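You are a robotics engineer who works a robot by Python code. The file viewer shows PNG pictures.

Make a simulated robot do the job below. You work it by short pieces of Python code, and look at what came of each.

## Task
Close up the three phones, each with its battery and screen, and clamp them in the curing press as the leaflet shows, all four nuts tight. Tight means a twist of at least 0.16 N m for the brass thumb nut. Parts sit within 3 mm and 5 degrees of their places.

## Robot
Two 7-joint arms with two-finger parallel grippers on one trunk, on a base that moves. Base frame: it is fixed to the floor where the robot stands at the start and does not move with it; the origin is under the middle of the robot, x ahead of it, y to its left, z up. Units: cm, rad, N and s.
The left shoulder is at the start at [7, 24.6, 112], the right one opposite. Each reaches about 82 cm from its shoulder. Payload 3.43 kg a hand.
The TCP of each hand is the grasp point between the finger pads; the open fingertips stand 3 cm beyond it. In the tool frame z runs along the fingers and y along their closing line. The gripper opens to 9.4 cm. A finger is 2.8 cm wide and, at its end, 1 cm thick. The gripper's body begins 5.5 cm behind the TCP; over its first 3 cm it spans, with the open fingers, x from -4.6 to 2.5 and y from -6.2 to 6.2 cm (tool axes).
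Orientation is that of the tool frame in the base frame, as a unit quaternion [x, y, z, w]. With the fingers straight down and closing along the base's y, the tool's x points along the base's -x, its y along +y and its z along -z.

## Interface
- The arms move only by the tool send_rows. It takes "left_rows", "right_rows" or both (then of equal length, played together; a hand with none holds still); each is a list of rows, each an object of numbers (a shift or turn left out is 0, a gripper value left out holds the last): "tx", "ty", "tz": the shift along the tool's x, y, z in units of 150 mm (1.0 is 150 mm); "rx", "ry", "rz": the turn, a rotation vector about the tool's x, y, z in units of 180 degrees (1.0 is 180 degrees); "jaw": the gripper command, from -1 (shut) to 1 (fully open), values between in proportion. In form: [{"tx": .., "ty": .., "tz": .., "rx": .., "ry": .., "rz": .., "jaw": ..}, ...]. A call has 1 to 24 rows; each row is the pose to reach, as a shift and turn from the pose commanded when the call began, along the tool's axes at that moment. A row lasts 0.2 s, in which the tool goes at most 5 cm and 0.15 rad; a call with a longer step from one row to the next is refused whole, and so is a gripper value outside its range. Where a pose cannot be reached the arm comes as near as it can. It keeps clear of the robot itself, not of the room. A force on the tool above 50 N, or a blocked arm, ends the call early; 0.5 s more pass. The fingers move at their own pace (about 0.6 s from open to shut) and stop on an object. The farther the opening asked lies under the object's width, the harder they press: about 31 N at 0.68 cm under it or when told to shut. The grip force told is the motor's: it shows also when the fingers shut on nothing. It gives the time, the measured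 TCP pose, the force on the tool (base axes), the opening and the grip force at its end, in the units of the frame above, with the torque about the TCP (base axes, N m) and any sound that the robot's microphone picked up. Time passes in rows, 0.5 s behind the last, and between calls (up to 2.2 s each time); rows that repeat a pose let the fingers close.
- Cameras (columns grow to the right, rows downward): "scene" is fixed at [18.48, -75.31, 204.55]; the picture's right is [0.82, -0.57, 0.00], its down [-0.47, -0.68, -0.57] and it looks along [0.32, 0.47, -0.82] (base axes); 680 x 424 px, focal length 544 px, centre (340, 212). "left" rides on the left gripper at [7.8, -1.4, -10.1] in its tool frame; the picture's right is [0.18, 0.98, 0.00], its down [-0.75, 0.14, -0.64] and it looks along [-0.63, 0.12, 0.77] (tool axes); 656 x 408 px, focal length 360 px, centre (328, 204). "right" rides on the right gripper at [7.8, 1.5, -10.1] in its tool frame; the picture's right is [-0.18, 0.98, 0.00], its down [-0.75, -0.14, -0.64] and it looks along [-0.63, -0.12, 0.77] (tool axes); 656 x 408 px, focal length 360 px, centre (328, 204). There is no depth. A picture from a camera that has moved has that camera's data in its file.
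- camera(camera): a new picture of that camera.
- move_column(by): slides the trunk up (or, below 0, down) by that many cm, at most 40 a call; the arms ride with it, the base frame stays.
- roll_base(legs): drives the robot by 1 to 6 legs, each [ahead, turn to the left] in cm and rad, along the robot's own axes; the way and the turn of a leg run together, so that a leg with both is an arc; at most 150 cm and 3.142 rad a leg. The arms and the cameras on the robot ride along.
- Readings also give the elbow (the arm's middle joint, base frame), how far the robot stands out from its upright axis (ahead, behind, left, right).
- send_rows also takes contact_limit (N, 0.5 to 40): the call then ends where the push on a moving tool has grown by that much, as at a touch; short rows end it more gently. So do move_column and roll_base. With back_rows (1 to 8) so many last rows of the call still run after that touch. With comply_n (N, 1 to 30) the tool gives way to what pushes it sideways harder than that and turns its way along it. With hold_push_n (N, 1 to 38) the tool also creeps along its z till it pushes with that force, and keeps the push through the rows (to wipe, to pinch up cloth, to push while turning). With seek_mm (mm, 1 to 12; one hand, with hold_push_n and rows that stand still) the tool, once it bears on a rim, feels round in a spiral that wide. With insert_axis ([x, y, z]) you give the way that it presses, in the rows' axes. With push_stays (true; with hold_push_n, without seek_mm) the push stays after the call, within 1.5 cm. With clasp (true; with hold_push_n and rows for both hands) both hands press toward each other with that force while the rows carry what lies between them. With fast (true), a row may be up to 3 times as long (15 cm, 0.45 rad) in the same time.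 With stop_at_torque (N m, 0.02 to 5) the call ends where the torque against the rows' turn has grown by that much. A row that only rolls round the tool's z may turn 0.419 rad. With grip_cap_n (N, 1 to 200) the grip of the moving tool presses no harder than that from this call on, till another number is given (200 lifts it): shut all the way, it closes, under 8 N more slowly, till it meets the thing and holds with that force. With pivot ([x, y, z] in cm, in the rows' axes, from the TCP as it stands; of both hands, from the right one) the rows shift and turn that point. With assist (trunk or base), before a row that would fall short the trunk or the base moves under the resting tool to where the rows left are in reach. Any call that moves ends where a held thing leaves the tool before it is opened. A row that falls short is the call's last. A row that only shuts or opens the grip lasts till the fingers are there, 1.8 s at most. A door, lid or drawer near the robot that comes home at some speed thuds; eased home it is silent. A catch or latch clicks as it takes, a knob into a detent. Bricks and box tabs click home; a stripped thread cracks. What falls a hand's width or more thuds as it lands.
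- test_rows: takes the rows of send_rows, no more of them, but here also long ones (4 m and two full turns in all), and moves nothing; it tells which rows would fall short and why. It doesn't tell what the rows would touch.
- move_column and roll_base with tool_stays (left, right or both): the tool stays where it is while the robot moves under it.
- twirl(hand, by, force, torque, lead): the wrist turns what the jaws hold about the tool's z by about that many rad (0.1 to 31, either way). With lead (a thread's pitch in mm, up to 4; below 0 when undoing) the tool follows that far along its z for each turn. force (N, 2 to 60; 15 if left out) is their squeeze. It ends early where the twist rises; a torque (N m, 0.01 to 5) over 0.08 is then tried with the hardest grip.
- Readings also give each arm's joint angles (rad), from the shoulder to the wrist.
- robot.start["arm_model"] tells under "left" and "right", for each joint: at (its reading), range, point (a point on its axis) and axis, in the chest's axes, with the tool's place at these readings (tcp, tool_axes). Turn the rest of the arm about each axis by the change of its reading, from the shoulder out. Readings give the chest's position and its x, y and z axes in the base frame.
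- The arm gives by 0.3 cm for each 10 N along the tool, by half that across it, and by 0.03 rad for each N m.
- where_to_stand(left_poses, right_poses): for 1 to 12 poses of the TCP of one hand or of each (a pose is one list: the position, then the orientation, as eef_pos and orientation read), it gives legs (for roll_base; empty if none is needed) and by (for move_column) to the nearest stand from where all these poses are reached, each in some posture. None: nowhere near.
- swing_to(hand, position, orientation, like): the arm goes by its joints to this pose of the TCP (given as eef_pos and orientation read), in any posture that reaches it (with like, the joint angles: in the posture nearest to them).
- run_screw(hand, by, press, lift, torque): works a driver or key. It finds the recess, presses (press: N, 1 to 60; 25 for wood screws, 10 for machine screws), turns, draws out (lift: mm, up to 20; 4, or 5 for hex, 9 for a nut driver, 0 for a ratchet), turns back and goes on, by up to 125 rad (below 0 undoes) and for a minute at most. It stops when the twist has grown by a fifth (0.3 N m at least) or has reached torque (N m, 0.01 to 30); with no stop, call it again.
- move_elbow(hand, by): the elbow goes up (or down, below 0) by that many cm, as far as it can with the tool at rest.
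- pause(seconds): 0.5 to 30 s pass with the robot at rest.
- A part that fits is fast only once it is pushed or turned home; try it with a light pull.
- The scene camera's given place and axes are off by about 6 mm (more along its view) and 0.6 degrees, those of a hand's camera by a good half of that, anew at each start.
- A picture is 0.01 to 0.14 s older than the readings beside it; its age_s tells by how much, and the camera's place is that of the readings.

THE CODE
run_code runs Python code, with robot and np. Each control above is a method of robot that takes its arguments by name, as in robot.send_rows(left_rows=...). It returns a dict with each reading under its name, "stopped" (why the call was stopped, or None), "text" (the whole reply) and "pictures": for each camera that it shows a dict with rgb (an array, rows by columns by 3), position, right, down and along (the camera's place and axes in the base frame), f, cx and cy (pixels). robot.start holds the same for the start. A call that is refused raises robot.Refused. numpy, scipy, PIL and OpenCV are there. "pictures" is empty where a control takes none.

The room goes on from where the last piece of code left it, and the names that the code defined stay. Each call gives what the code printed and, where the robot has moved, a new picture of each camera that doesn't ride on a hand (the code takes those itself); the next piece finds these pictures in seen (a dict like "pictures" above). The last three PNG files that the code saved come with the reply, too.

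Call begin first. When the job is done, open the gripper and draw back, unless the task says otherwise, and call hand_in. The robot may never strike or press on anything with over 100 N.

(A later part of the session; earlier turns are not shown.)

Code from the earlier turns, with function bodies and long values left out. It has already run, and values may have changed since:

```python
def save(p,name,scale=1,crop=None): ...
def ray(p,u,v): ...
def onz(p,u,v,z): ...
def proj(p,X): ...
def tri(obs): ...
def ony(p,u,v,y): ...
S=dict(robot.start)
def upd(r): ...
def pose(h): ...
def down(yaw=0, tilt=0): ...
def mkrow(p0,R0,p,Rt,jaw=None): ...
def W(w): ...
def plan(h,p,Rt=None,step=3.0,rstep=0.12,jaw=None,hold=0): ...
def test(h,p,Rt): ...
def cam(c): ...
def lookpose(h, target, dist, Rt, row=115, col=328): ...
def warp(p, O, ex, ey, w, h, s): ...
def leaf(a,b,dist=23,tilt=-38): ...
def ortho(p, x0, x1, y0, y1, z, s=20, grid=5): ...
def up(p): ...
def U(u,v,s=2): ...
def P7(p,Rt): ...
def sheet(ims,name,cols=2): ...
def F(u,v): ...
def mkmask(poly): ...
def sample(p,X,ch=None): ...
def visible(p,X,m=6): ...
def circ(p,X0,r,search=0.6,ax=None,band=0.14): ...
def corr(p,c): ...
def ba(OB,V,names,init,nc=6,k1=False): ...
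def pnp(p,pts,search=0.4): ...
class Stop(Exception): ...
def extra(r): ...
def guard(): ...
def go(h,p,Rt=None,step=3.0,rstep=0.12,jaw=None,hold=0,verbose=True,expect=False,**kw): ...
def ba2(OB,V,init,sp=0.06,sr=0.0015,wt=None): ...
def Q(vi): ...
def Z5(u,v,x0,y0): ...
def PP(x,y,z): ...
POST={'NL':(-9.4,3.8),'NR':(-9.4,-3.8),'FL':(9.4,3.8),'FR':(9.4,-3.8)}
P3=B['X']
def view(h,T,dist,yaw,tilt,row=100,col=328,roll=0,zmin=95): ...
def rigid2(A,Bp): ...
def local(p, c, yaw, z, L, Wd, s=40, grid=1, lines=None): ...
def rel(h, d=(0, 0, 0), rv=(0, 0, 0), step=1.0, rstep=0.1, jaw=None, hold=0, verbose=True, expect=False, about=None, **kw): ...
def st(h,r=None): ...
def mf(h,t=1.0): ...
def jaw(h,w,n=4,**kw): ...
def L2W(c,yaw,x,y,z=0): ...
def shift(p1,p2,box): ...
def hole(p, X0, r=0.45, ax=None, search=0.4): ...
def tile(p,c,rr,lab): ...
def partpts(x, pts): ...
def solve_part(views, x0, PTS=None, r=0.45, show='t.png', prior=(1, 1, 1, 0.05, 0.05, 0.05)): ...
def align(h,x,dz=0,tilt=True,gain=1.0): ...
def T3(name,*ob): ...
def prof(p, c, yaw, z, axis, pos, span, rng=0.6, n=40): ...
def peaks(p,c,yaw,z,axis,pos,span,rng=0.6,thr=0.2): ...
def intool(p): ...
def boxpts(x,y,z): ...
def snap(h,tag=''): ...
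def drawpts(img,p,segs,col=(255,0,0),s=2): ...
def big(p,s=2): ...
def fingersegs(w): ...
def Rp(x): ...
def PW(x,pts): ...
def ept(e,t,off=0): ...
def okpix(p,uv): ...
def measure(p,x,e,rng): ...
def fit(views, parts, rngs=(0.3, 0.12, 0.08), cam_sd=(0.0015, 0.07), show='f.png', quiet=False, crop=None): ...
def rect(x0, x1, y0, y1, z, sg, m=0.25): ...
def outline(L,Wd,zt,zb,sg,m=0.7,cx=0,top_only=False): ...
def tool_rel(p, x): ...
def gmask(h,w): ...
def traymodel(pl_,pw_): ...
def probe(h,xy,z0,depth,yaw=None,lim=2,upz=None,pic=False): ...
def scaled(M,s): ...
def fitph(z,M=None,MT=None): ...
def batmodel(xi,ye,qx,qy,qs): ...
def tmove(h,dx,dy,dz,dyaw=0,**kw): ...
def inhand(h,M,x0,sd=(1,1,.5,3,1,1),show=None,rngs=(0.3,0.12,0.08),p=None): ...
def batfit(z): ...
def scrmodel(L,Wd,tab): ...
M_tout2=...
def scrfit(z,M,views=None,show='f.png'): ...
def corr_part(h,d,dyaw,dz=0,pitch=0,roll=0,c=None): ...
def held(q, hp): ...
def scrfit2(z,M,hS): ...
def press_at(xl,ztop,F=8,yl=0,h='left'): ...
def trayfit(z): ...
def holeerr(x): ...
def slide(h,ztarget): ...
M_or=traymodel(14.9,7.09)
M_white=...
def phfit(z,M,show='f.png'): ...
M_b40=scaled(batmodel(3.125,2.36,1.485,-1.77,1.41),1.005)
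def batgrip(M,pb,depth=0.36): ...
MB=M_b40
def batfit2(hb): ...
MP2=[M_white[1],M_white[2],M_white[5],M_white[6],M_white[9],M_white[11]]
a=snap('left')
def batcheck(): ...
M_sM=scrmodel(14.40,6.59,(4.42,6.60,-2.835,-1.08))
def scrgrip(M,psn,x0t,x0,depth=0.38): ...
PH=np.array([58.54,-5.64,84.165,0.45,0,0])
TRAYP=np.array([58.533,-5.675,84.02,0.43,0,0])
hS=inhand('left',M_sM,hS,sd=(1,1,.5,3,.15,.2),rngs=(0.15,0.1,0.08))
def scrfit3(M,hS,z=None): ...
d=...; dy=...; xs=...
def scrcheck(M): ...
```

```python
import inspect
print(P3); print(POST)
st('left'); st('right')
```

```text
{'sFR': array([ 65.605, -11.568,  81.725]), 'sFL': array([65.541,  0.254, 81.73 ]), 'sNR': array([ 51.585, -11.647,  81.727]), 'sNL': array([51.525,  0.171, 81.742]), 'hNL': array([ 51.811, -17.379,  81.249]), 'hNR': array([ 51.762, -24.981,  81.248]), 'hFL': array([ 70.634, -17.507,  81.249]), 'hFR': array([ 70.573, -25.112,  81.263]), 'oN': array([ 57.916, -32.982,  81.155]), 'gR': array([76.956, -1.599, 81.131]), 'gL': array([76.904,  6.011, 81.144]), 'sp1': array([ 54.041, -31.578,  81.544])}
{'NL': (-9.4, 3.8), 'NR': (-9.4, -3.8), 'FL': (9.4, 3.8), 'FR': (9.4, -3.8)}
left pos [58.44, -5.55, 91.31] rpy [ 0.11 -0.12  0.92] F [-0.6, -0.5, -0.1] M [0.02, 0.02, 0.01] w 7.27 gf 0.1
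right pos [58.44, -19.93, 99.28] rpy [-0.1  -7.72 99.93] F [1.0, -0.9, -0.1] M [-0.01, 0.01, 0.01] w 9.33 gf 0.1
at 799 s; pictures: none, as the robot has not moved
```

```python
print(M_white,M_sM,M_b40,MB,MP2,M_or,M_tout2,sep='\n')
jaw('left',0.6,n=5)
for xl in (0,-4.3,4.3): press_at(xl,84.43,F=6)
go('left',[58.45,-5.6,92.0],down(0),hold=2,step=1.5)
jaw('left',7.3,n=5)
scrcheck(M_sM)
```

```text
[('x', 2.9012700000000002, -2.74175, 2.74175, 0, -1), ('x', 6.779599999999999, -2.74175, 2.74175, 0, 1), ('y', -2.991, 3.15052, 6.530349999999999, 0, -1), ('y', 2.991, 3.15052, 6.530349999999999, 0, 1), ('x', 3.2701599999999997, -0.16948999999999997, 2.34295, 0, 1), ('x', 6.01191, -0.16948999999999997, 2.34295, 0, -1), ('y', -0.41874, 3.5194099999999997, 5.76266, 0, 1), ('y', 2.5922, 3.5194099999999997, 5.76266, 0, -1), ('x', -4.52638, -2.5922, 2.5922, 0, 1), ('x', -6.789569999999999, -2.5922, 2.5922, 0, -1), ('y', 2.447635, -3.8883, 2.2931, 0, 1), ('y', -2.447635, -3.8883, 2.2931, 0, -1), ('x', 2.63208, -2.0937, 2.0937, 0, 1), ('x', -4.2671600000000005, -2.0937, 2.0937, 0, -1)]
[('x', -7.2, -2.695, 2.695, 0, -1, -1, 'far'), ('x', 7.2, -2.695, 2.695, 0, 1, 1, 'far'), ('y', -3.295, -6.6000000000000005, 6.6000000000000005, 0, -1, -1, 'far'), ('y', 3.295, -6.6000000000000005, 6.6000000000000005, 0, 1, 1, 'far'), ('x', 4.42, -2.635, -1.28, 0, 1), ('x', 6.6, -2.635, -1.28, 0, -1), ('y', -2.835, 4.62, 6.3999999999999995, 0, 1), ('y', -1.08, 4.62, 6.3999999999999995, 0, -1)]
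[('x', -3.1406249999999996, -2.1707999999999994, 2.1707999999999994, 0, 1), ('x', 3.1406249999999996, -2.1707999999999994, 2.1707999999999994, 0, -1), ('y', 2.3717999999999995, 3.2109749999999995, 3.3114749999999997, 0, 1), ('y', -2.3717999999999995, 3.2109749999999995, 3.3114749999999997, 0, -1), ('y', 2.3717999999999995, -3.3114749999999997, -3.2109749999999995, 0, 1), ('y', -2.3717999999999995, -3.3114749999999997, -3.2109749999999995, 0, -1), ('x', 1.492425, -1.6783499999999998, -0.46230000000000004, 0, -1), ('y', -1.7788499999999998, 1.592925, 2.2009499999999997, 0, -1), ('y', -1.7788499999999998, 2.2009499999999997, 2.8089749999999998, 0, -1)]
[('x', -3.1406249999999996, -2.1707999999999994, 2.1707999999999994, 0, 1), ('x', 3.1406249999999996, -2.1707999999999994, 2.1707999999999994, 0, -1), ('y', 2.3717999999999995, 3.2109749999999995, 3.3114749999999997, 0, 1), ('y', -2.3717999999999995, 3.2109749999999995, 3.3114749999999997, 0, -1), ('y', 2.3717999999999995, -3.3114749999999997, -3.2109749999999995, 0, 1), ('y', -2.3717999999999995, -3.3114749999999997, -3.2109749999999995, 0, -1), ('x', 1.492425, -1.6783499999999998, -0.46230000000000004, 0, -1), ('y', -1.7788499999999998, 1.592925, 2.2009499999999997, 0, -1), ('y', -1.7788499999999998, 2.2009499999999997, 2.8089749999999998, 0, -1)]
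[('x', 6.779599999999999, -2.74175, 2.74175, 0, 1), ('y', -2.991, 3.15052, 6.530349999999999, 0, -1), ('x', 6.01191, -0.16948999999999997, 2.34295, 0, -1), ('y', -0.41874, 3.5194099999999997, 5.76266, 0, 1), ('x', -6.789569999999999, -2.5922, 2.5922, 0, -1), ('y', -2.447635, -3.8883, 2.2931, 0, -1)]
[('x', 7.45, -3.045, 3.045, 0, 1), ('y', 3.545, -6.95, -1.9, 0, 1), ('y', 5.0, -6.95, -1.9, 0, 0, 1, 'far'), ('y', 3.545, 1.9, 6.95, 0, 1), ('y', 5.0, 1.9, 6.95, 0, 0, 1, 'far'), ('x', 10.6, -3, 3, 0, 0, 1, 'far'), ('x', -7.45, -3.045, 3.045, 0, -1), ('y', -3.545, -6.95, -1.9, 0, -1), ('y', -5.0, -6.95, -1.9, 0, 0, -1, 'far'), ('y', -3.545, 1.9, 6.95, 0, -1), ('y', -5.0, 1.9, 6.95, 0, 0, -1, 'far'), ('x', -10.6, -3, 3, 0, 0, -1, 'far')]
[('x', -10.6, -2.5, 3, 0, 0, -1, 'far'), ('x', 10.6, -2.5, 3, 0, 0, 1, 'far'), ('y', 5.0, -8, -2, 0, 0, 1, 'far'), ('y', 5.0, 2, 8, 0, 0, 1, 'far'), ('y', -5.0, -8, -2, 0, 0, -1, 'far'), ('y', -5.0, 2, 8, 0, 0, -1, 'far')]
left pos [58.53, -5.63, 91.32] rpy [ 0.11 -0.12  0.92] F [-0.3, -0.3, 0.3] M [0.04, 0.01, 0.0] w 0.67 gf 0.1
['stopped in row 18 (left hand): the force on the tool changed by as much as was asked; the commanded pose now l']
0 touch z 87.26 pressed z 87.24 [-0.42, 0.5, 4.91] []
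['stopped in row 19 (left hand): the force on the tool changed by as much as was asked; the commanded pose now l']
-4.3 touch z 87.23 pressed z 87.21 [0.3, 0.25, 4.64] []
['stopped in row 20 (left hand): the force on the tool changed by as much as was asked; the commanded pose now l']
4.3 touch z 87.27 pressed z 87.25 [-0.3, 0.39, 4.82] []
left pos [58.59, -5.74, 92.03] rpy [-0.23  0.23 -0.  ] F [-0.4, 0.4, -0.4] M [0.01, 0.02, -0.01] w 0.67 gf 0.1
left pos [58.54, -5.73, 92.0] rpy [-0.23  0.34 -0.  ] F [-0.6, 0.3, 0.0] M [-0.01, 0.03, 0.0] w 7.29 gf 0.1
sc [58.538 -5.655 84.412  0.322 -0.445 -0.045] sd [0.02 0.02 0.03 0.12 0.37 0.23] n [20, 25] rms 0.19
tr [58.534 -5.68  84.003  0.414 -0.     0.   ] sd [0.01 0.01 0.02 0.05 0.01 0.01] n [14, 13] rms 0.16
circles [('sNR', 0.07), ('sFR', 0.12), ('hNL', 0.08), ('hFL', 0.1)] cam [[-0.05, 0.01, -0.13], [-0.02, -0.02, 0.02]]
off [-0.002 -0.015  0.247 -0.128 -0.445 -0.045]
at 828 s; pictures: scene, a.png
```

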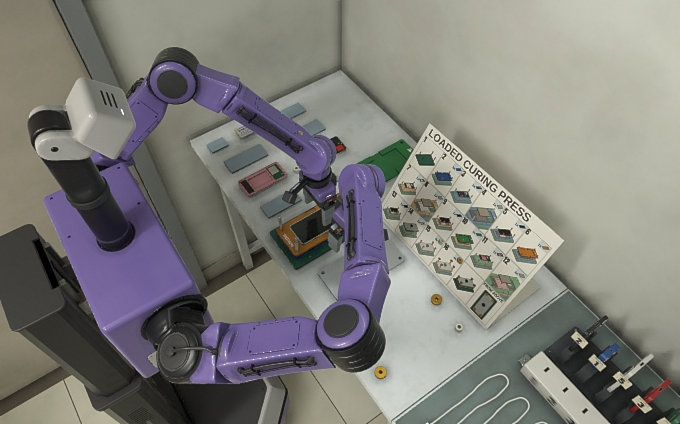

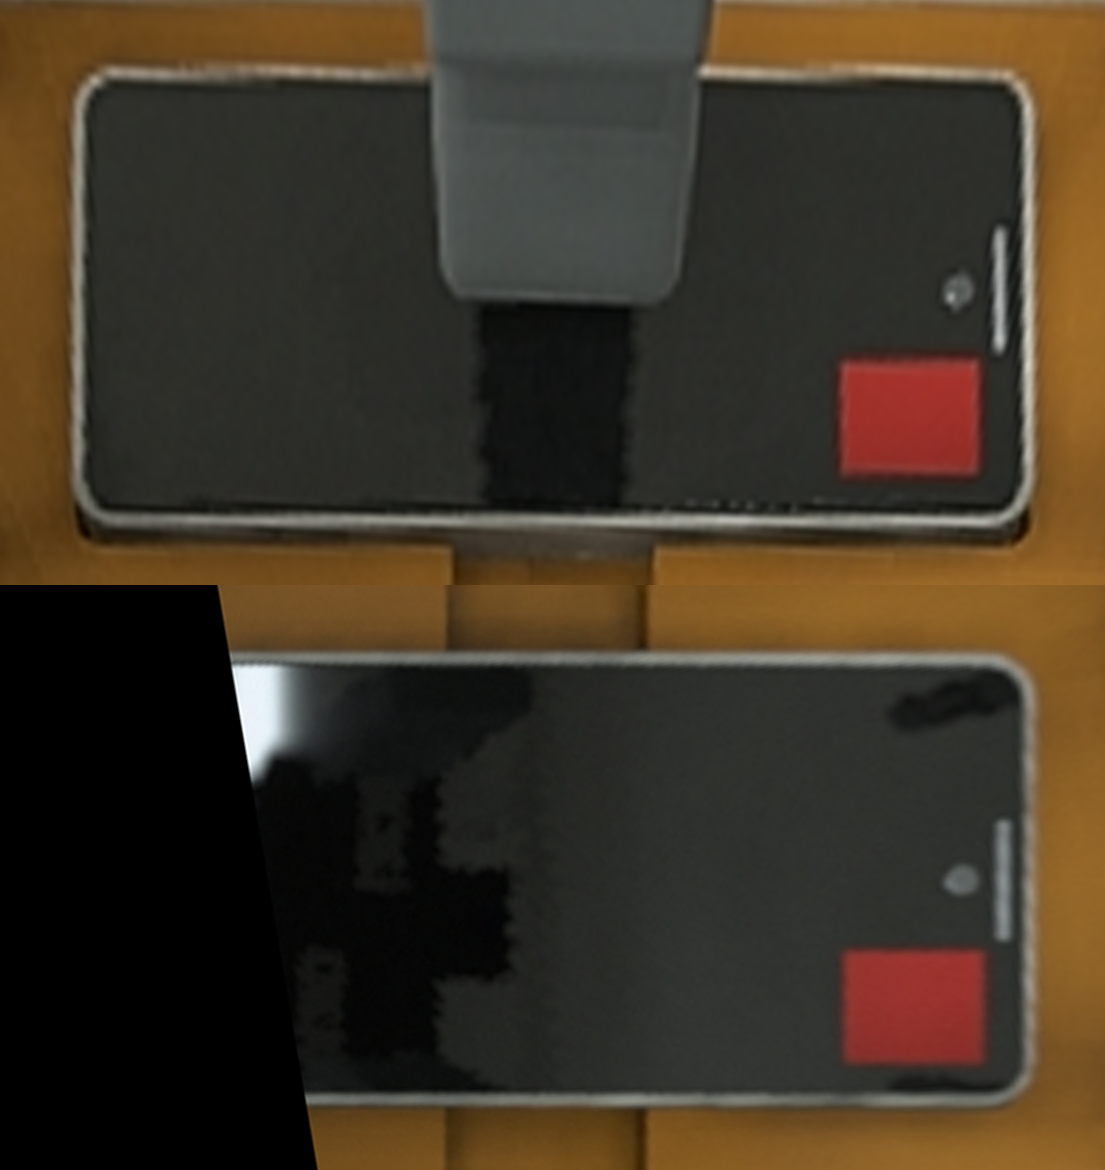

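```python
go('left',[58.5,-5.7,101],down(0),step=2.5)
go('right',[56,-27,104],down(100,-8),step=2.5)
go('left',[70,5,101],down(0),step=3,jaw=1)
g1=view('left',[84,2.3,81.1],29,0,-10,row=110); st('left'); print(S['left_elbow'])
save(big(g1),'a.png')
save(local(g1,[86.33,2.27],0.4,81.13,26,14,45),'b.png')
```

```text
left pos [58.4, -5.59, 101.0] rpy [ 0.11 -0.11 -0.  ] F [0.1, -0.4, 0.0] M [0.05, 0.01, -0.03] w 7.29 gf 0.1
right pos [56.01, -27.01, 104.06] rpy [-0.03 -7.81 99.92] F [0.2, 0.5, -0.3] M [0.03, 0.02, 0.02] w 9.33 gf 0.0
left pos [70.01, 4.68, 101.11] rpy [ 0.11 -0.11 -0.  ] F [-0.6, 0.5, -0.6] M [0.01, -0.02, -0.02] w 9.37 gf 0.0
left pos [76.79, 1.7, 96.03] rpy [-0.46 -9.98  0.04] F [0.6, -0.1, 0.3] M [0.01, 0.01, 0.0] w 9.37 gf 0.0
[43.28, 14.24, 122.77]
at 834 s; pictures: scene, a.png, b.png
```

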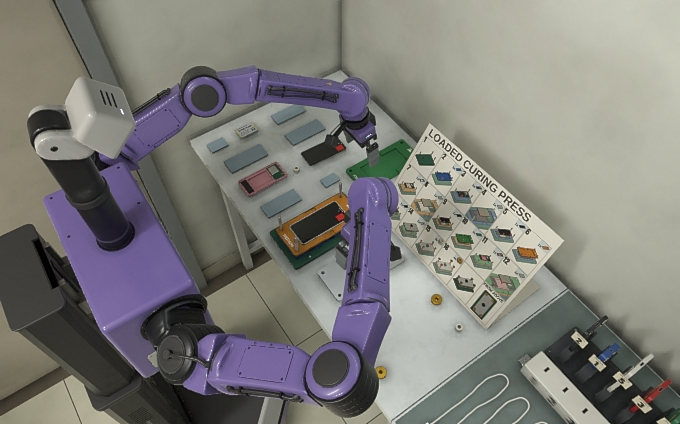

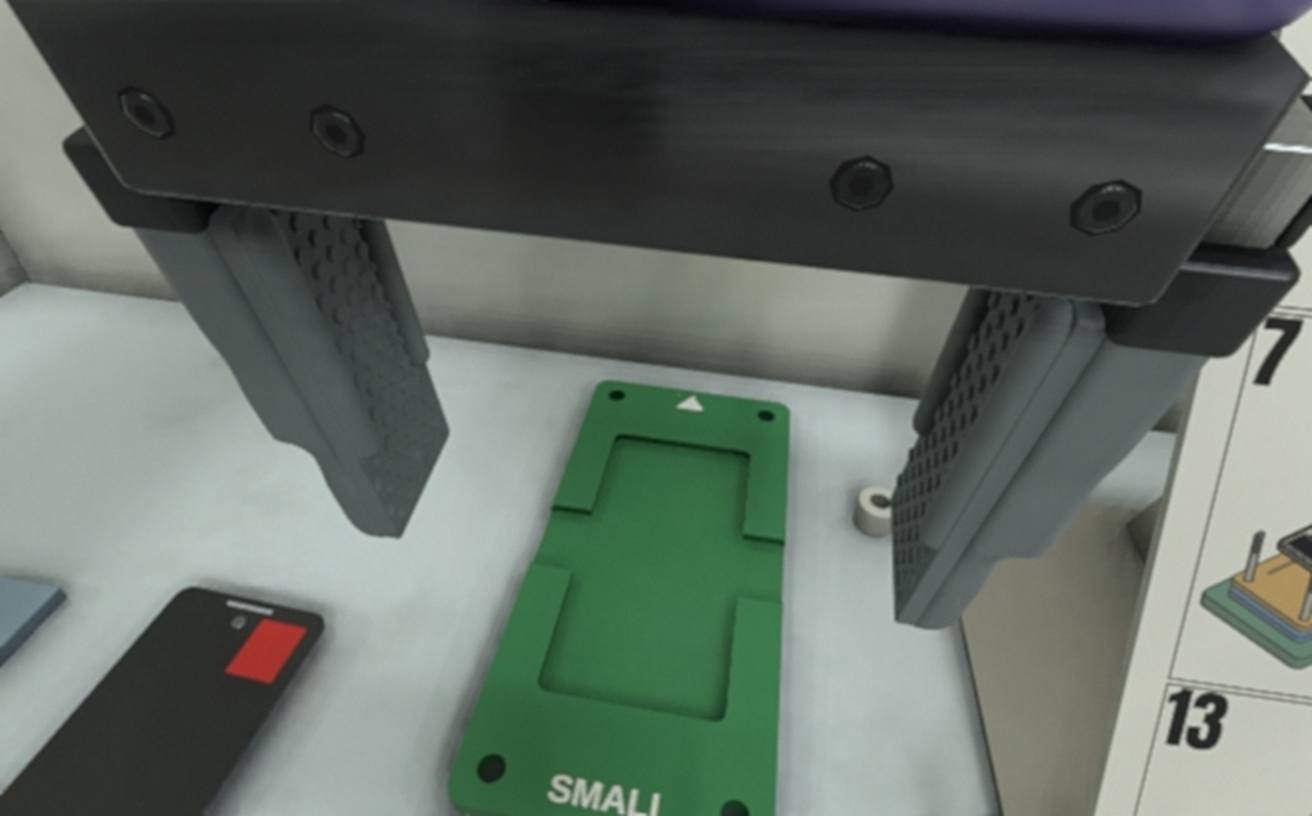

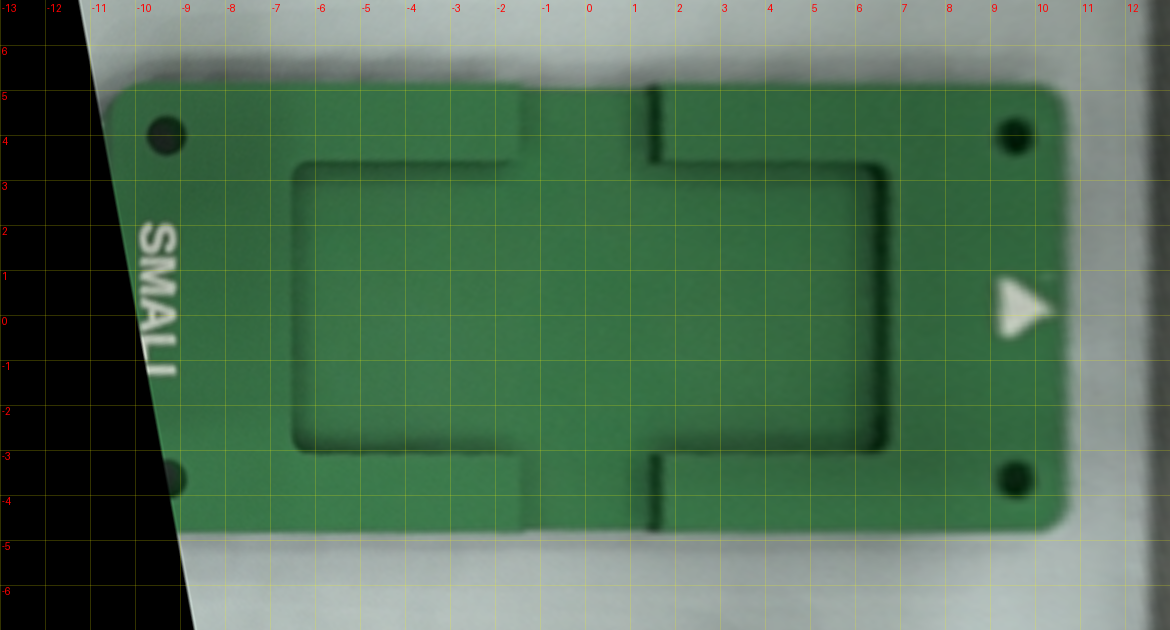

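```python
go('left',[77.7,2.3,98],down(0),step=2.5)
print(robot.test_rows(left_rows=[mkrow(*pose('left'),[77.7,2.3,98],down(-45)),mkrow(*pose('left'),[77.7,2.3,98],down(-89.6)),mkrow(*pose('left'),[77.7,2.3,83.6],down(-89.6))])['text'][:900])
go('left',[77.7,2.3,98],down(-89.6),jaw=W(5.6),hold=2)
go('left',[77.7,2.3,89],down(-89.6),hold=3,step=2); print(S['left_elbow'],S['left_joints'] if 'left_joints' in S else [k for k in S if k.startswith('left')])
a=snap('left'); save(big(a),'a.png')
for k in('gR','gL'): print(k,hole(a,P3[k]))
save(local(a,[86.33,2.27],0.4,81.13,26,14,45),'b.png')
```

```text
['left hand out of reach, approached as far as the arm can: row 2 (row 2: the arm is stretched; short by 0.3 cm and 0.017 rad)']
left pos [77.66, 1.9, 97.94] rpy [ 0.23 -1.38 -0.  ] F [-0.6, -0.2, 0.4] M [0.0, 0.01, 0.02] w 9.37 gf 0.1
left hand would fall short: row 1, 2, 3 (row 1: the arm is stretched; short by 0.2 cm and 0.279 rad; the last pose is in reach with the trunk moved by -10.0 cm; with assist the robot looks for a place from which the rows are in reach)
['left hand out of reach, approached as far as the arm can: row 9 (row 9: the arm is stretched; short by 0.2 cm and 0.052 rad)']
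left pos [77.56, 2.66, 97.96] rpy [  0.31  -0.61 -54.26] F [0.1, 0.9, 0.1] M [0.01, 0.02, -0.03] w 5.56 gf 0.0
['left hand out of reach, approached as far as the arm can: row 6 (row 6: the arm is stretched; short by 1.6 cm and 0.105 rad)']
left pos [77.37, 2.25, 90.5] rpy [  0.17   0.15 -83.51] F [0.9, -0.2, 0.0] M [0.0, 0.01, -0.01] w 5.56 gf 0.1
time_s: 839.6
left_eef_pos: [77.37, 2.25, 90.5]
left_orientation: [0.666, 0.746, 0.002, 0.0]
left_wrist_force: [0.9, -0.2, 0.0]
left_moment: [0.0, 0.01, -0.01]
left_gripper_width: 5.56
left_gripper_force: 0.1
left_joint angles: [1.599, -0.216, 0.229, 0.11, 0.337, -1.798, -0.651]
left_elbow: [44.78, 10.01, 109.21]
left hand out of reach, approached as far as the arm can: row 6 (row 6: the arm is stretched; short by 1.6 cm and 0.105 rad)
right_eef_pos: [55.93, -26.79, 104.07]
right_orientation: [0.764, -0.642, -0.051, -0.044]
right_wrist_force: [-0.8, -0.6, -0.4]
right_moment: [0.0, 0.0, 0.01]
right_gripper_width: 9.33
right_gripper_force: 0.0
right_joint angles: [2.225, 0.899, 1.131, 1.878, -0.527, -1.754, -0.332]
right_elbow: [32.94, -53.68, 122.62]
left joints allow a turn about the tool's z of: [2.269, -3.665]
trunk travel left (down, up): [-69.8, 14.2]
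robot x, y, heading: [9.51, -7.65, -0.009]
stands out: [74.0, 27.2, 31.1, 53.2]
chest position: [9.27, -7.81, 111.3]
chest axes: [[1.0, -0.0048, 0.0], [0.0048, 1.0, 0.0002], [0.0, -0.0002, 1.0]]
stops so far: 3, the hardest at 57 N
Traceback (most recent call last):
  File "code113", line 4, in <module>
    go('left',[77.7,2.3,89],down(-89.6),hold=3,step=2); print(S['left_elbow'],S['left_joints'] if 'left_joints' in S else [k for k in S if k.startswith('left')])
    ~~^^^^^^^^^^^^^^^^^^^^^^^^^^^^^^^^^^^^^^^^^^^^^^^^
  File "code21", line 31, in go
    print(r['text']); raise Stop('short %.2f'%e)
                      ^^^^^^^^^^^^^^^^^^^^^^^^^^
Stop: short 1.54
at 840 s; pictures: scene
```

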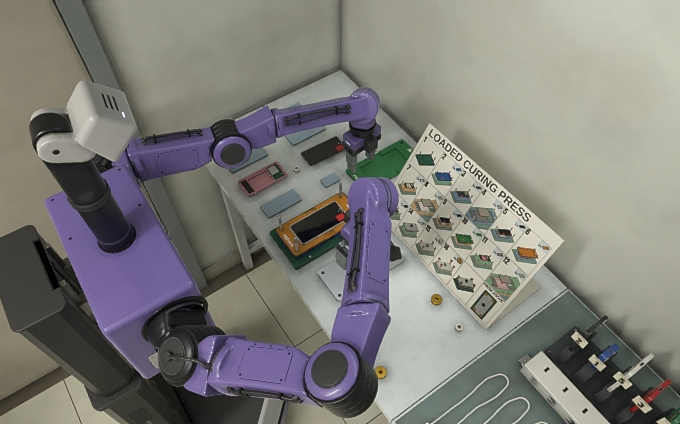

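```python
go('left',[75.5,2.3,96],down(-89.6),step=2,hold=2)
r=upd(robot.roll_base(legs=[[8,0]],tool_stays='both')); print(r['text'])
go('left',[77.7,2.3,96],down(-89.6),step=2)
go('left',[77.7,2.3,89],down(-89.6),hold=3,step=2); print(S['left_elbow'],S['left_joint angles'])
a=snap('left'); save(big(a),'a.png')
for k in('gR','gL'): print(k,hole(a,P3[k]))
save(local(a,[86.33,2.27],0.4,81.13,26,14,45),'b.png')
```

```text
left pos [75.59, 2.29, 96.0] rpy [  0.16  -0.16 -89.51] F [0.1, -0.4, 0.1] M [-0.03, -0.04, 0.02] w 5.56 gf 0.1
time_s: 843.4
left_eef_pos: [75.65, 2.42, 95.98]
left_orientation: [0.704, 0.71, -0.001, 0.002]
left_wrist_force: [-0.2, 0.2, -0.8]
left_moment: [0.02, 0.0, 0.0]
left_gripper_width: 5.56
left_gripper_force: 0.1
left_joint angles: [2.34, -0.11, 0.284, 1.309, 0.19, -1.218, -0.871]
left_elbow: [46.71, 12.78, 129.39]
right_eef_pos: [55.97, -26.8, 104.01]
right_orientation: [0.764, -0.641, -0.054, -0.045]
right_wrist_force: [0.1, 0.4, -0.6]
right_moment: [-0.01, 0.02, -0.03]
right_gripper_width: 9.33
right_gripper_force: 0.1
right_joint angles: [2.354, 1.066, 1.098, 2.182, -0.511, -1.754, -0.19]
right_elbow: [36.54, -56.5, 121.91]
trunk travel left (down, up): [-69.4, 14.6]
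robot x, y, heading: [17.33, -7.4, -0.004]
stands out: [64.2, 27.2, 30.9, 56.0]
chest position: [17.43, -7.79, 111.41]
chest axes: [[1.0, -0.0052, -0.0005], [0.0052, 1.0, 0.0001], [0.0005, -0.0001, 1.0]]
stops so far: 3, the hardest at 57 N
left pos [77.61, 2.38, 96.01] rpy [ -0.08  -0.24 -89.51] F [-0.6, -0.7, -0.2] M [-0.01, -0.01, 0.0] w 5.56 gf 0.0
left pos [77.61, 2.22, 88.96] rpy [  0.08   0.24 -89.68] F [0.2, 0.3, -0.2] M [0.02, -0.02, -0.01] w 5.56 gf 0.0
[50.01, 11.83, 124.74] [2.143, -0.145, 0.25, 1.178, 0.141, -1.134, -0.899]
gR (array([76.846, -1.441, 81.131]), np.float64(0.42241517421476854), 0.005709812633373482)
gL (array([76.806,  6.206, 81.144]), np.float64(0.4431980544823742), 0.02121397265395802)
at 846 s; pictures: scene, a.png, b.png
```

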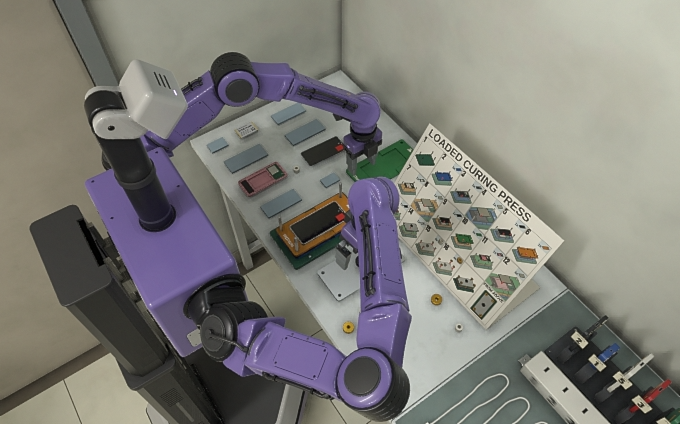

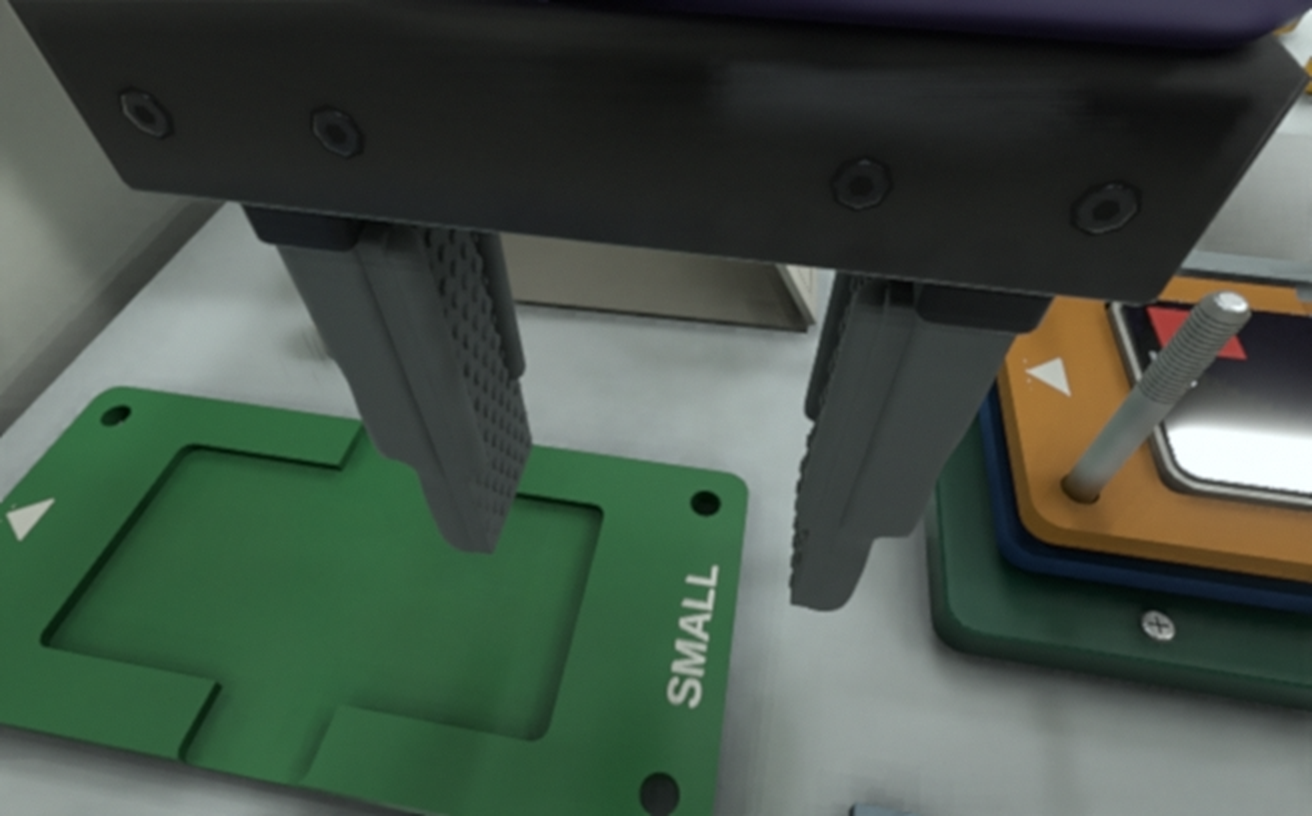

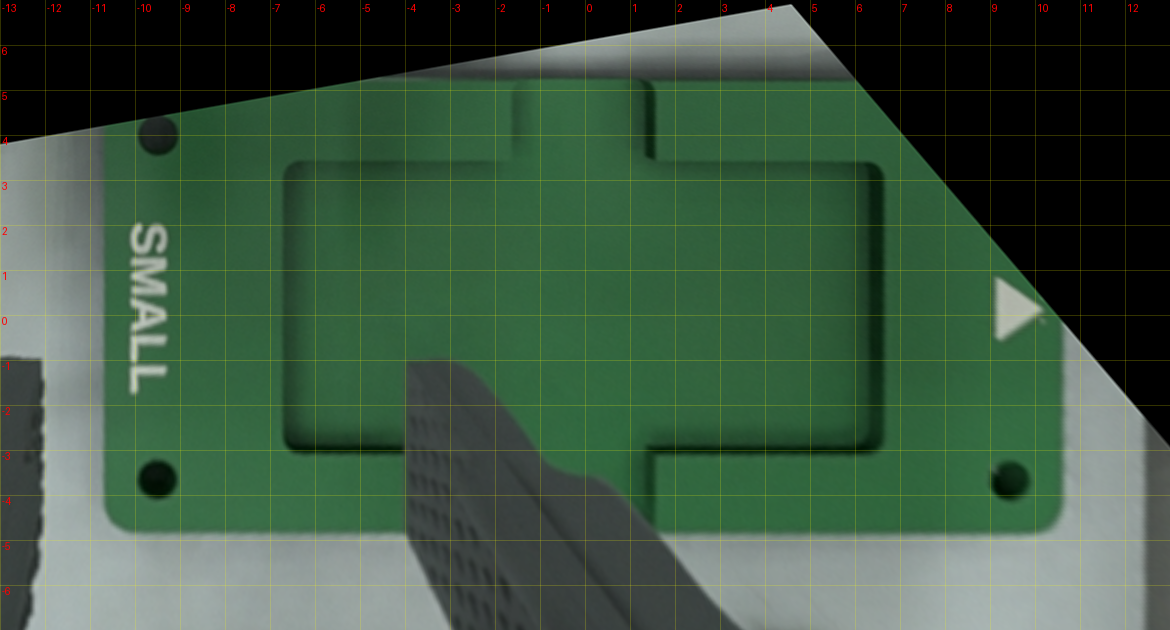

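```python
for ax,pos,span in(('x',-10.7,(-3,3)),('x',-6.7,(-2,2.5)),('x',6.6,(-2,2.5)),('y',3.4,(-6,-2)),('y',3.4,(2,6)),('y',-3.05,(2,6))): print(ax,pos,peaks(a,[86.33,2.27],0.4,81.13,ax,pos,span,0.4))
rel('left',(0,0.17,-4.3),step=0.8,hold=2,contact_limit=4)
r=rel('left',(0,0,-1.4),step=0.06,contact_limit=2.5,expect=True); print(mf('left',0.5))
a=snap('left'); save(big(a),'a.png')
```

```text
x -10.7 [(-11.06, -0.6), (-10.7, -6.6)]
x -6.7 [(-6.85, 0.2), (-6.73, -3.6), (-6.6, 0.5), (-6.43, 0.9)]
x 6.6 [(6.3, -2.9), (6.64, 5.2)]
y 3.4 [(3.03, -0.4), (3.21, -0.6), (3.33, -0.6), (3.44, 2.9)]
y 3.4 [(3.07, -0.5), (3.2, -0.7), (3.33, -0.7), (3.43, 3.6)]
y -3.05 [(-3.09, -6.6), (-2.9, 4.3), (-2.68, 0.6)]
left pos [77.68, 2.35, 84.63] rpy [  0.08   0.24 -89.68] F [-1.4, 0.1, -0.7] M [0.02, -0.01, -0.01] w 5.56 gf 0.1
['stopped in row 23 (left hand): the force on the tool changed by as much as was asked; the commanded pose now l']
left pos [77.77, 2.4, 83.62] rpy [  0.08   0.24 -89.68] F [-0.4, 0.5, 0.4] M [-0.02, -0.04, 0.01] w 5.56 gf 0.0
[-0.37  0.6   0.72]
at 854 s; pictures: scene, a.png
```

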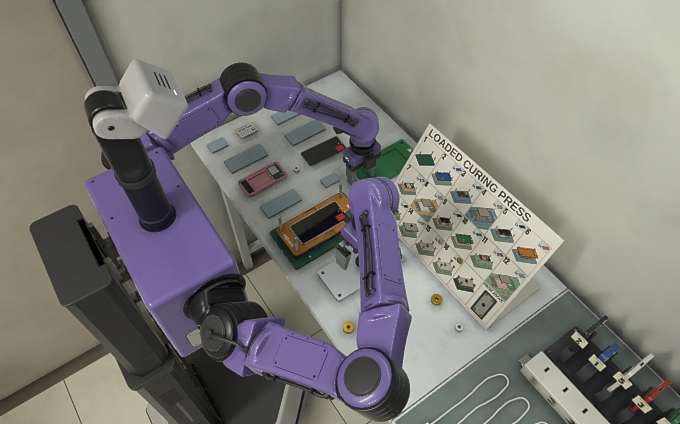

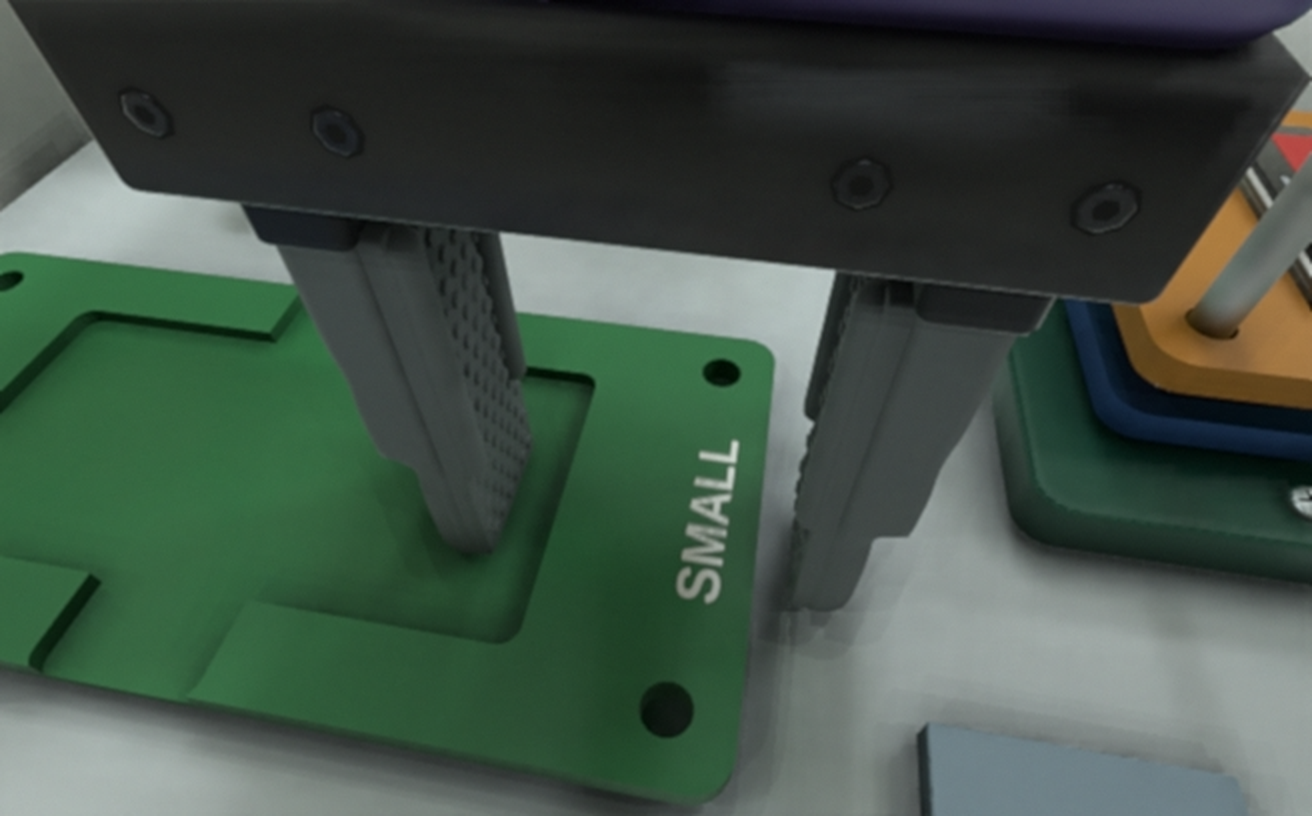

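```python
M_gr=traymodel(13.35,6.5)
jaw('left',4.3,n=3,grip_cap_n=200); jaw('left',0,n=6); print(mf('left',0.5))
M_grh=[e for e in M_gr]
h0=inhand('left',M_gr,[0,8.62,-2.5,90,0,0],sd=(1,1,.5,3,1,1),show='f.png')
rel('left',(0,0,1.2),step=0.2,hold=2); print(mf('left',1.5),S['left_moment'])
h1=inhand('left',M_gr,h0,sd=(1,1,.5,3,3,3),show='f.png')
```

```text
left pos [77.8, 2.45, 83.63] rpy [  0.08   0.24 -89.68] F [-0.7, -0.9, -0.1] M [0.03, 0.0, 0.03] w 4.29 gf 0.5
left pos [77.81, 2.44, 83.64] rpy [  0.     0.16 -89.68] F [0.8, -0.4, 0.1] M [-0.08, 0.07, 0.05] w 3.9 gf 30.6
[-0.08  0.22  0.2 ]
in hand [ 0.188  8.702 -2.453 89.792 -0.493  0.009] n 14 rms 0.08
left pos [77.71, 2.4, 84.74] rpy [ -0.16   0.32 -89.51] F [-0.2, 0.0, -0.4] M [-0.03, 0.12, 0.01] w 3.9 gf 31.3
[ 0.16 -0.26 -1.38] [-0.02, 0.14, 0.02]
in hand [ 0.226  8.79  -2.532 89.776 -1.042  0.072] n 14 rms 0.03
at 860 s; pictures: scene, f.png
```

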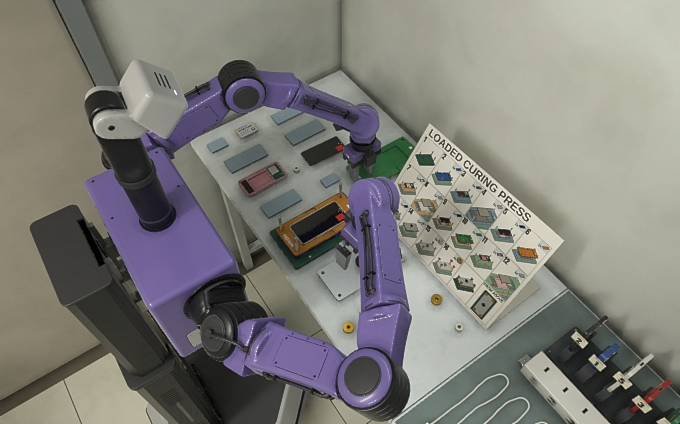

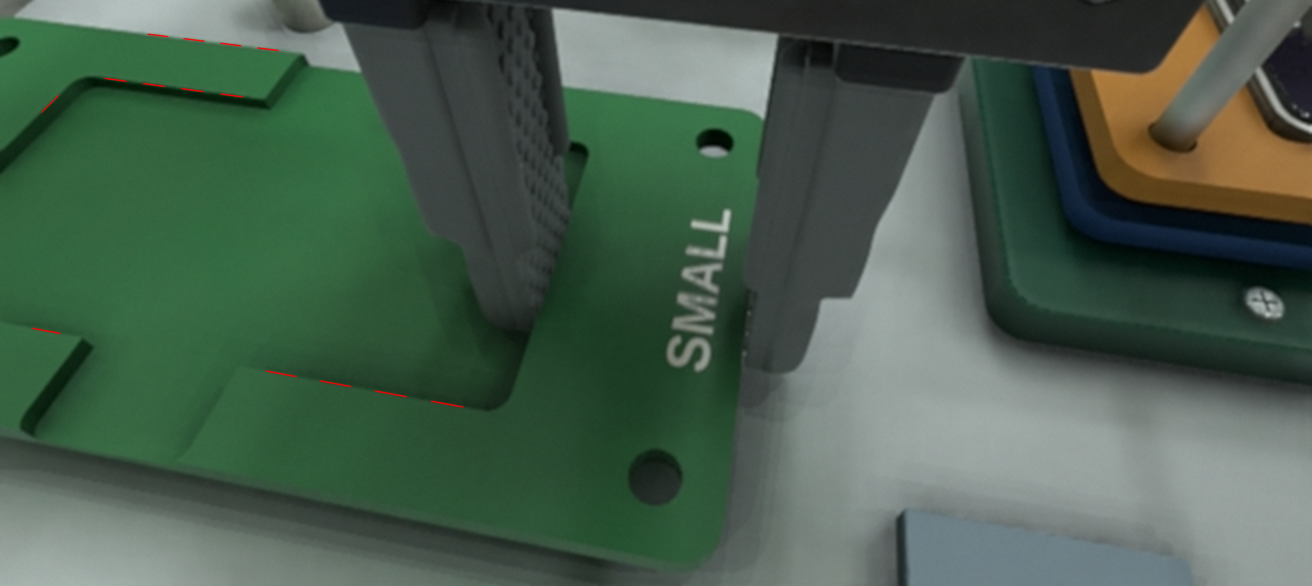

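```python
go('left',[77.7,2.4,90],down(-89.6),step=1.0)
go('left',[77.7,2.4,97],down(-89.6),step=1.5)
go('left',[70,2.4,97],down(-89.6),step=1.5)
r=upd(robot.roll_base(legs=[[-8,0]])); print(extra(r),S['robot x, y, heading'] if 'robot x, y, heading' in S else ''); st('left'); st('right')
go('left',[49.95,-5.75,96.5],down(-89.7),step=1.5,hold=2); print(S['left_elbow'])
h1=inhand('left',M_gr,h1,sd=(1,1,.5,3,3,3))
go('right',[56,-24,106],down(100,-6),jaw=-1,step=2)
go('left',[49.95,-5.75,94.2],down(-89.7),step=0.5,hold=3,contact_limit=3)
go('right',[58.5,-15.5,105.5],down(100,-6),jaw=-1,step=1.5,hold=3)
a=snap('left'); b=snap('right'); sheet([big(a)[200:],big(b)[200:]],'a.png',1)
```

```text
left pos [77.74, 2.37, 90.01] rpy [  0.08  -0.08 -89.68] F [0.3, 0.0, -1.9] M [-0.01, 0.15, 0.0] w 3.9 gf 30.7
left pos [77.64, 2.37, 97.07] rpy [  0.08  -0.08 -89.68] F [0.5, 0.2, -1.8] M [-0.04, 0.12, -0.03] w 3.9 gf 30.7
left pos [70.1, 2.64, 96.77] rpy [  0.08  -0.08 -89.68] F [-0.5, 0.1, -1.8] M [0.01, 0.12, -0.01] w 3.9 gf 31.7
['stops so far: 3, the hardest at 57 N'] [9.06, -8.09, -0.003]
left pos [61.83, 2.57, 96.98] rpy [  0.16   0.16 -89.68] F [-0.2, 0.6, -0.8] M [-0.01, 0.08, -0.02] w 3.9 gf 30.8
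right pos [47.62, -26.91, 104.05] rpy [ -0.06  -8.14 100.01] F [0.0, -0.8, 0.5] M [0.01, -0.02, -0.01] w 9.33 gf 0.2
left pos [50.09, -5.56, 96.34] rpy [ -0.08  -0.24 -89.59] F [0.1, -0.1, -1.5] M [0.01, 0.14, 0.01] w 3.9 gf 31.2
[30.26, 11.68, 136.55]
in hand [ 0.27   8.873 -2.625 89.772 -1.601  0.034] n 14 rms 0.07
right pos [56.01, -24.05, 105.95] rpy [  0.43  -6.23 100.06] F [-0.1, 0.0, 0.4] M [0.02, -0.01, 0.02] w 0.02 gf 24.4
left pos [50.07, -5.9, 94.36] rpy [ -0.08  -0.24 -89.59] F [0.5, 0.3, -2.1] M [-0.02, 0.13, -0.01] w 3.9 gf 31.3
right pos [58.32, -15.56, 105.64] rpy [-0.02 -5.86 99.99] F [-0.6, 0.6, -0.2] M [0.04, 0.02, 0.0] w 0.02 gf 24.0
at 875 s; pictures: scene, a.png
```

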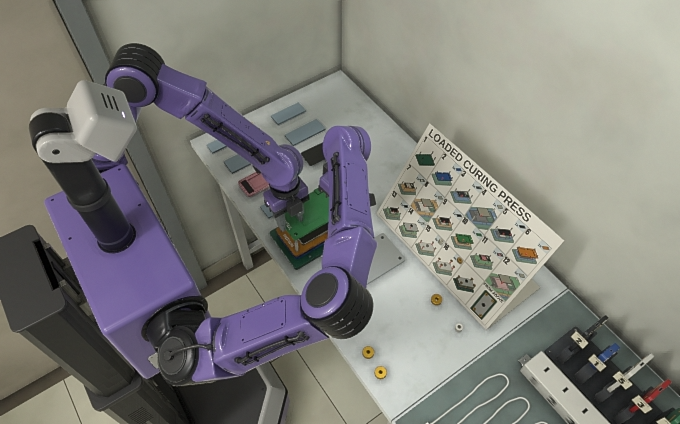

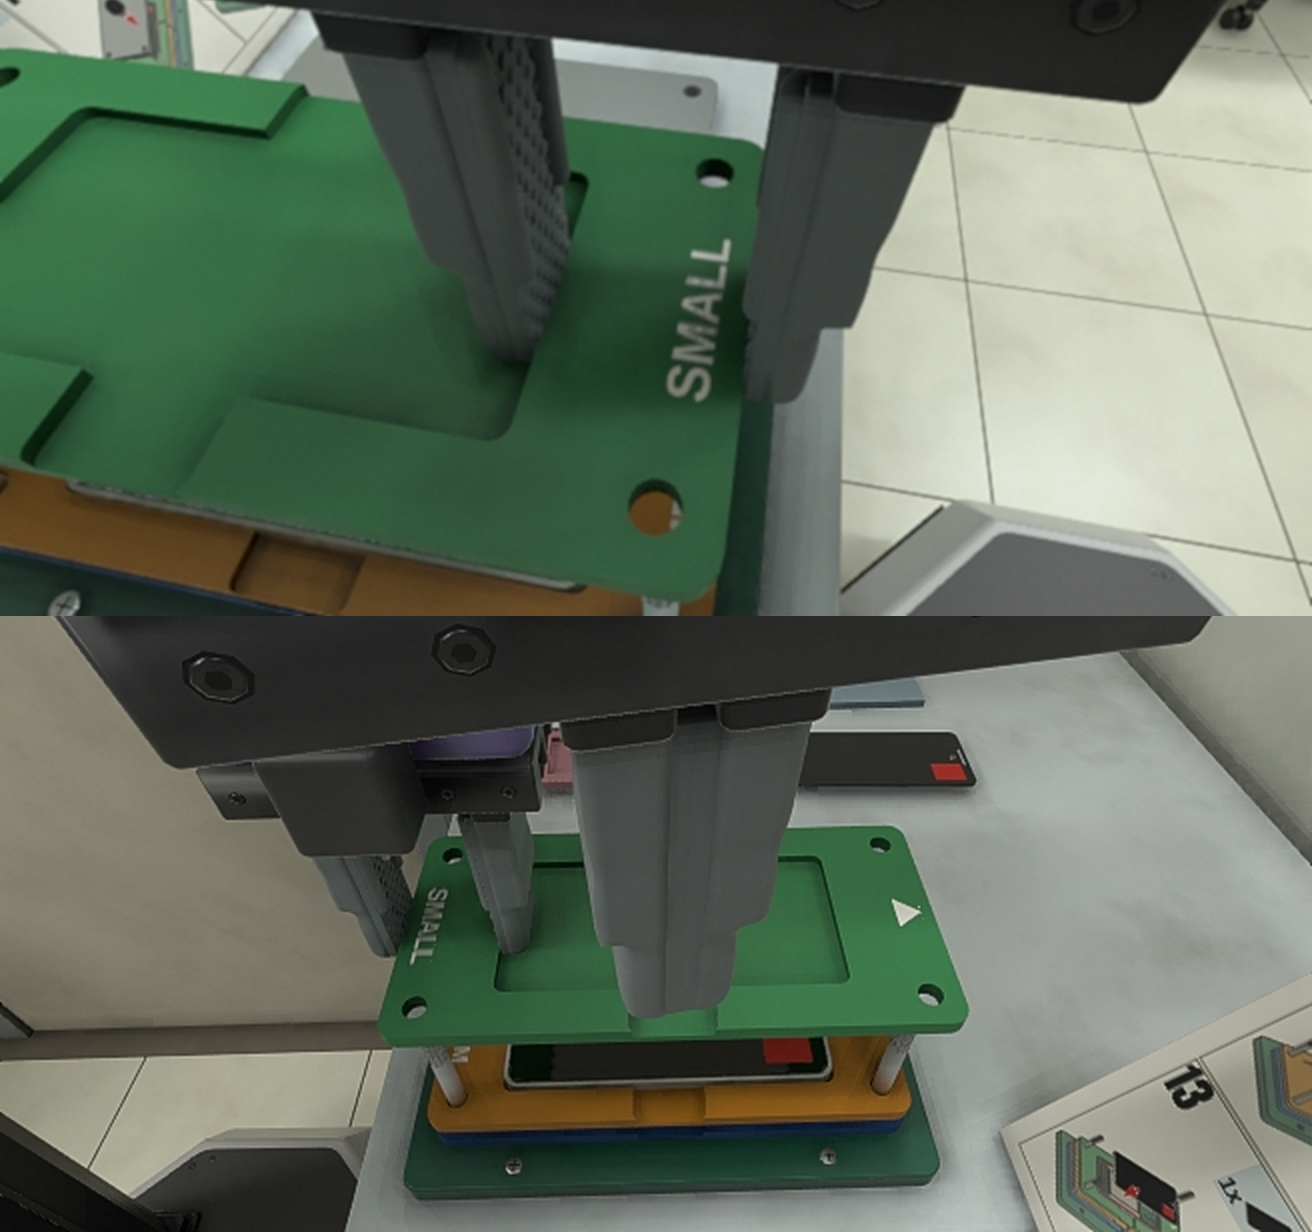

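```python
def gfit(z=91.7):
    a=snap('left'); b=snap('right')
    x=solve_part([(b,['sNR','sFR'],['NR','FR','FL','NL']),(a,['sFL','hNR'],['NL','NR'])],[0,0,z,0,0,0]); print('holeerr',holeerr(x)); return x
x=gfit()
```

```text
pose [ 0.157 -0.287 91.937] deg [-0.21  0.01 -0.22] sd [0.019 0.021 0.038] [0.21 0.16 0.1 ] maxres 0.2
 cam d [[0.07, -0.03, 0.15], [0.03, -0.03, -0.04]]  holes {'NL': [0.17, -0.25, 91.93], 'NR': [0.14, -0.25, 91.95], 'FL': [0.17, -0.32, 91.92], 'FR': [0.14, -0.32, 91.95]}
holeerr 0.3656526057434484
at 875 s; pictures: t.png
```

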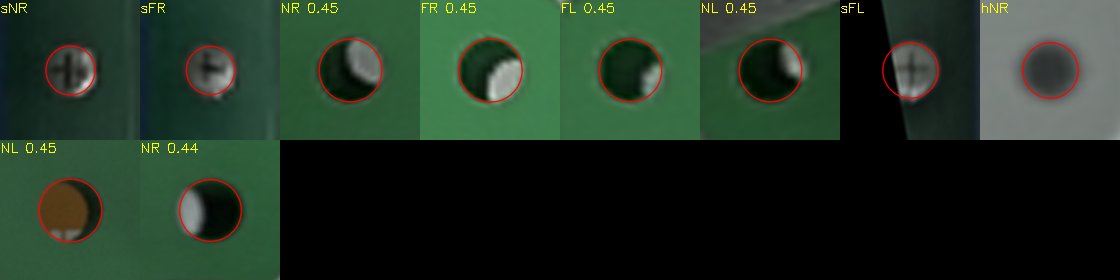

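```python
align('left',x,dz=-0.45,tilt=False,gain=0.9); x=gfit(91.5)
for i in range(4):
    if holeerr(x)<0.08: break
    align('left',x,dz=0,tilt=False,gain=0.6); x=gfit(91.5)
```

```text
left pos [49.83, -5.64, 93.83] rpy [ -0.08  -0.24 -89.59] F [0.2, -0.7, -1.1] M [0.0, 0.08, 0.02] w 3.9 gf 31.3
pose [ 0.015 -0.024 91.514] deg [-0.25 -0.01 -0.27] sd [0.019 0.021 0.038] [0.21 0.16 0.1 ] maxres 0.18
 cam d [[0.05, -0.02, 0.15], [-0.04, -0.05, 0.0]]  holes {'NL': [0.03, 0.02, 91.49], 'NR': [-0.0, 0.02, 91.53], 'FL': [0.03, -0.07, 91.5], 'FR': [-0.0, -0.07, 91.53]}
holeerr 0.07644722950576648
at 876 s; pictures: scene, t.png
```

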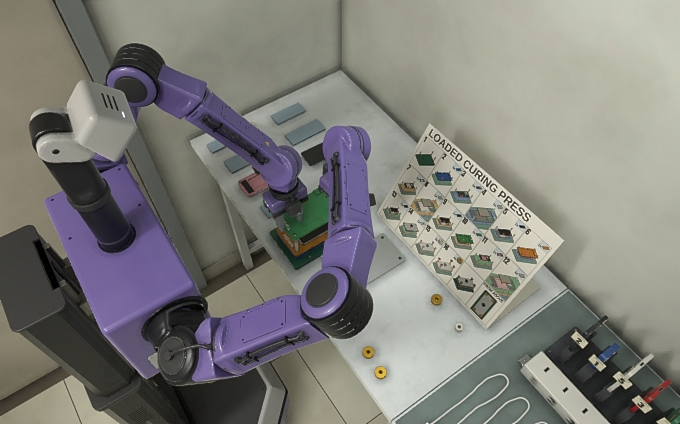

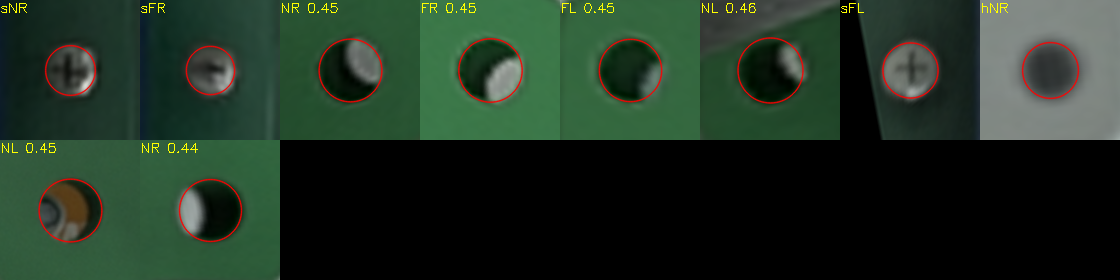

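```python
r=rel('left',(0,0,-1.7),rv=(0,0,np.radians(0.15)),step=0.08,contact_limit=2,expect=True); print(mf('left',0.5),S['left_moment'])
a=snap('left'); b=snap('right'); sheet([big(a)[200:],big(b)[200:]],'a.png',1)
```

```text
left pos [49.88, -5.64, 92.24] rpy [ -0.08  -0.24 -89.59] F [-0.3, -0.7, -2.2] M [-0.03, 0.13, 0.02] w 3.9 gf 30.9
[-0.15 -0.23 -1.6 ] [0.0, 0.14, 0.02]
at 881 s; pictures: scene, a.png
```

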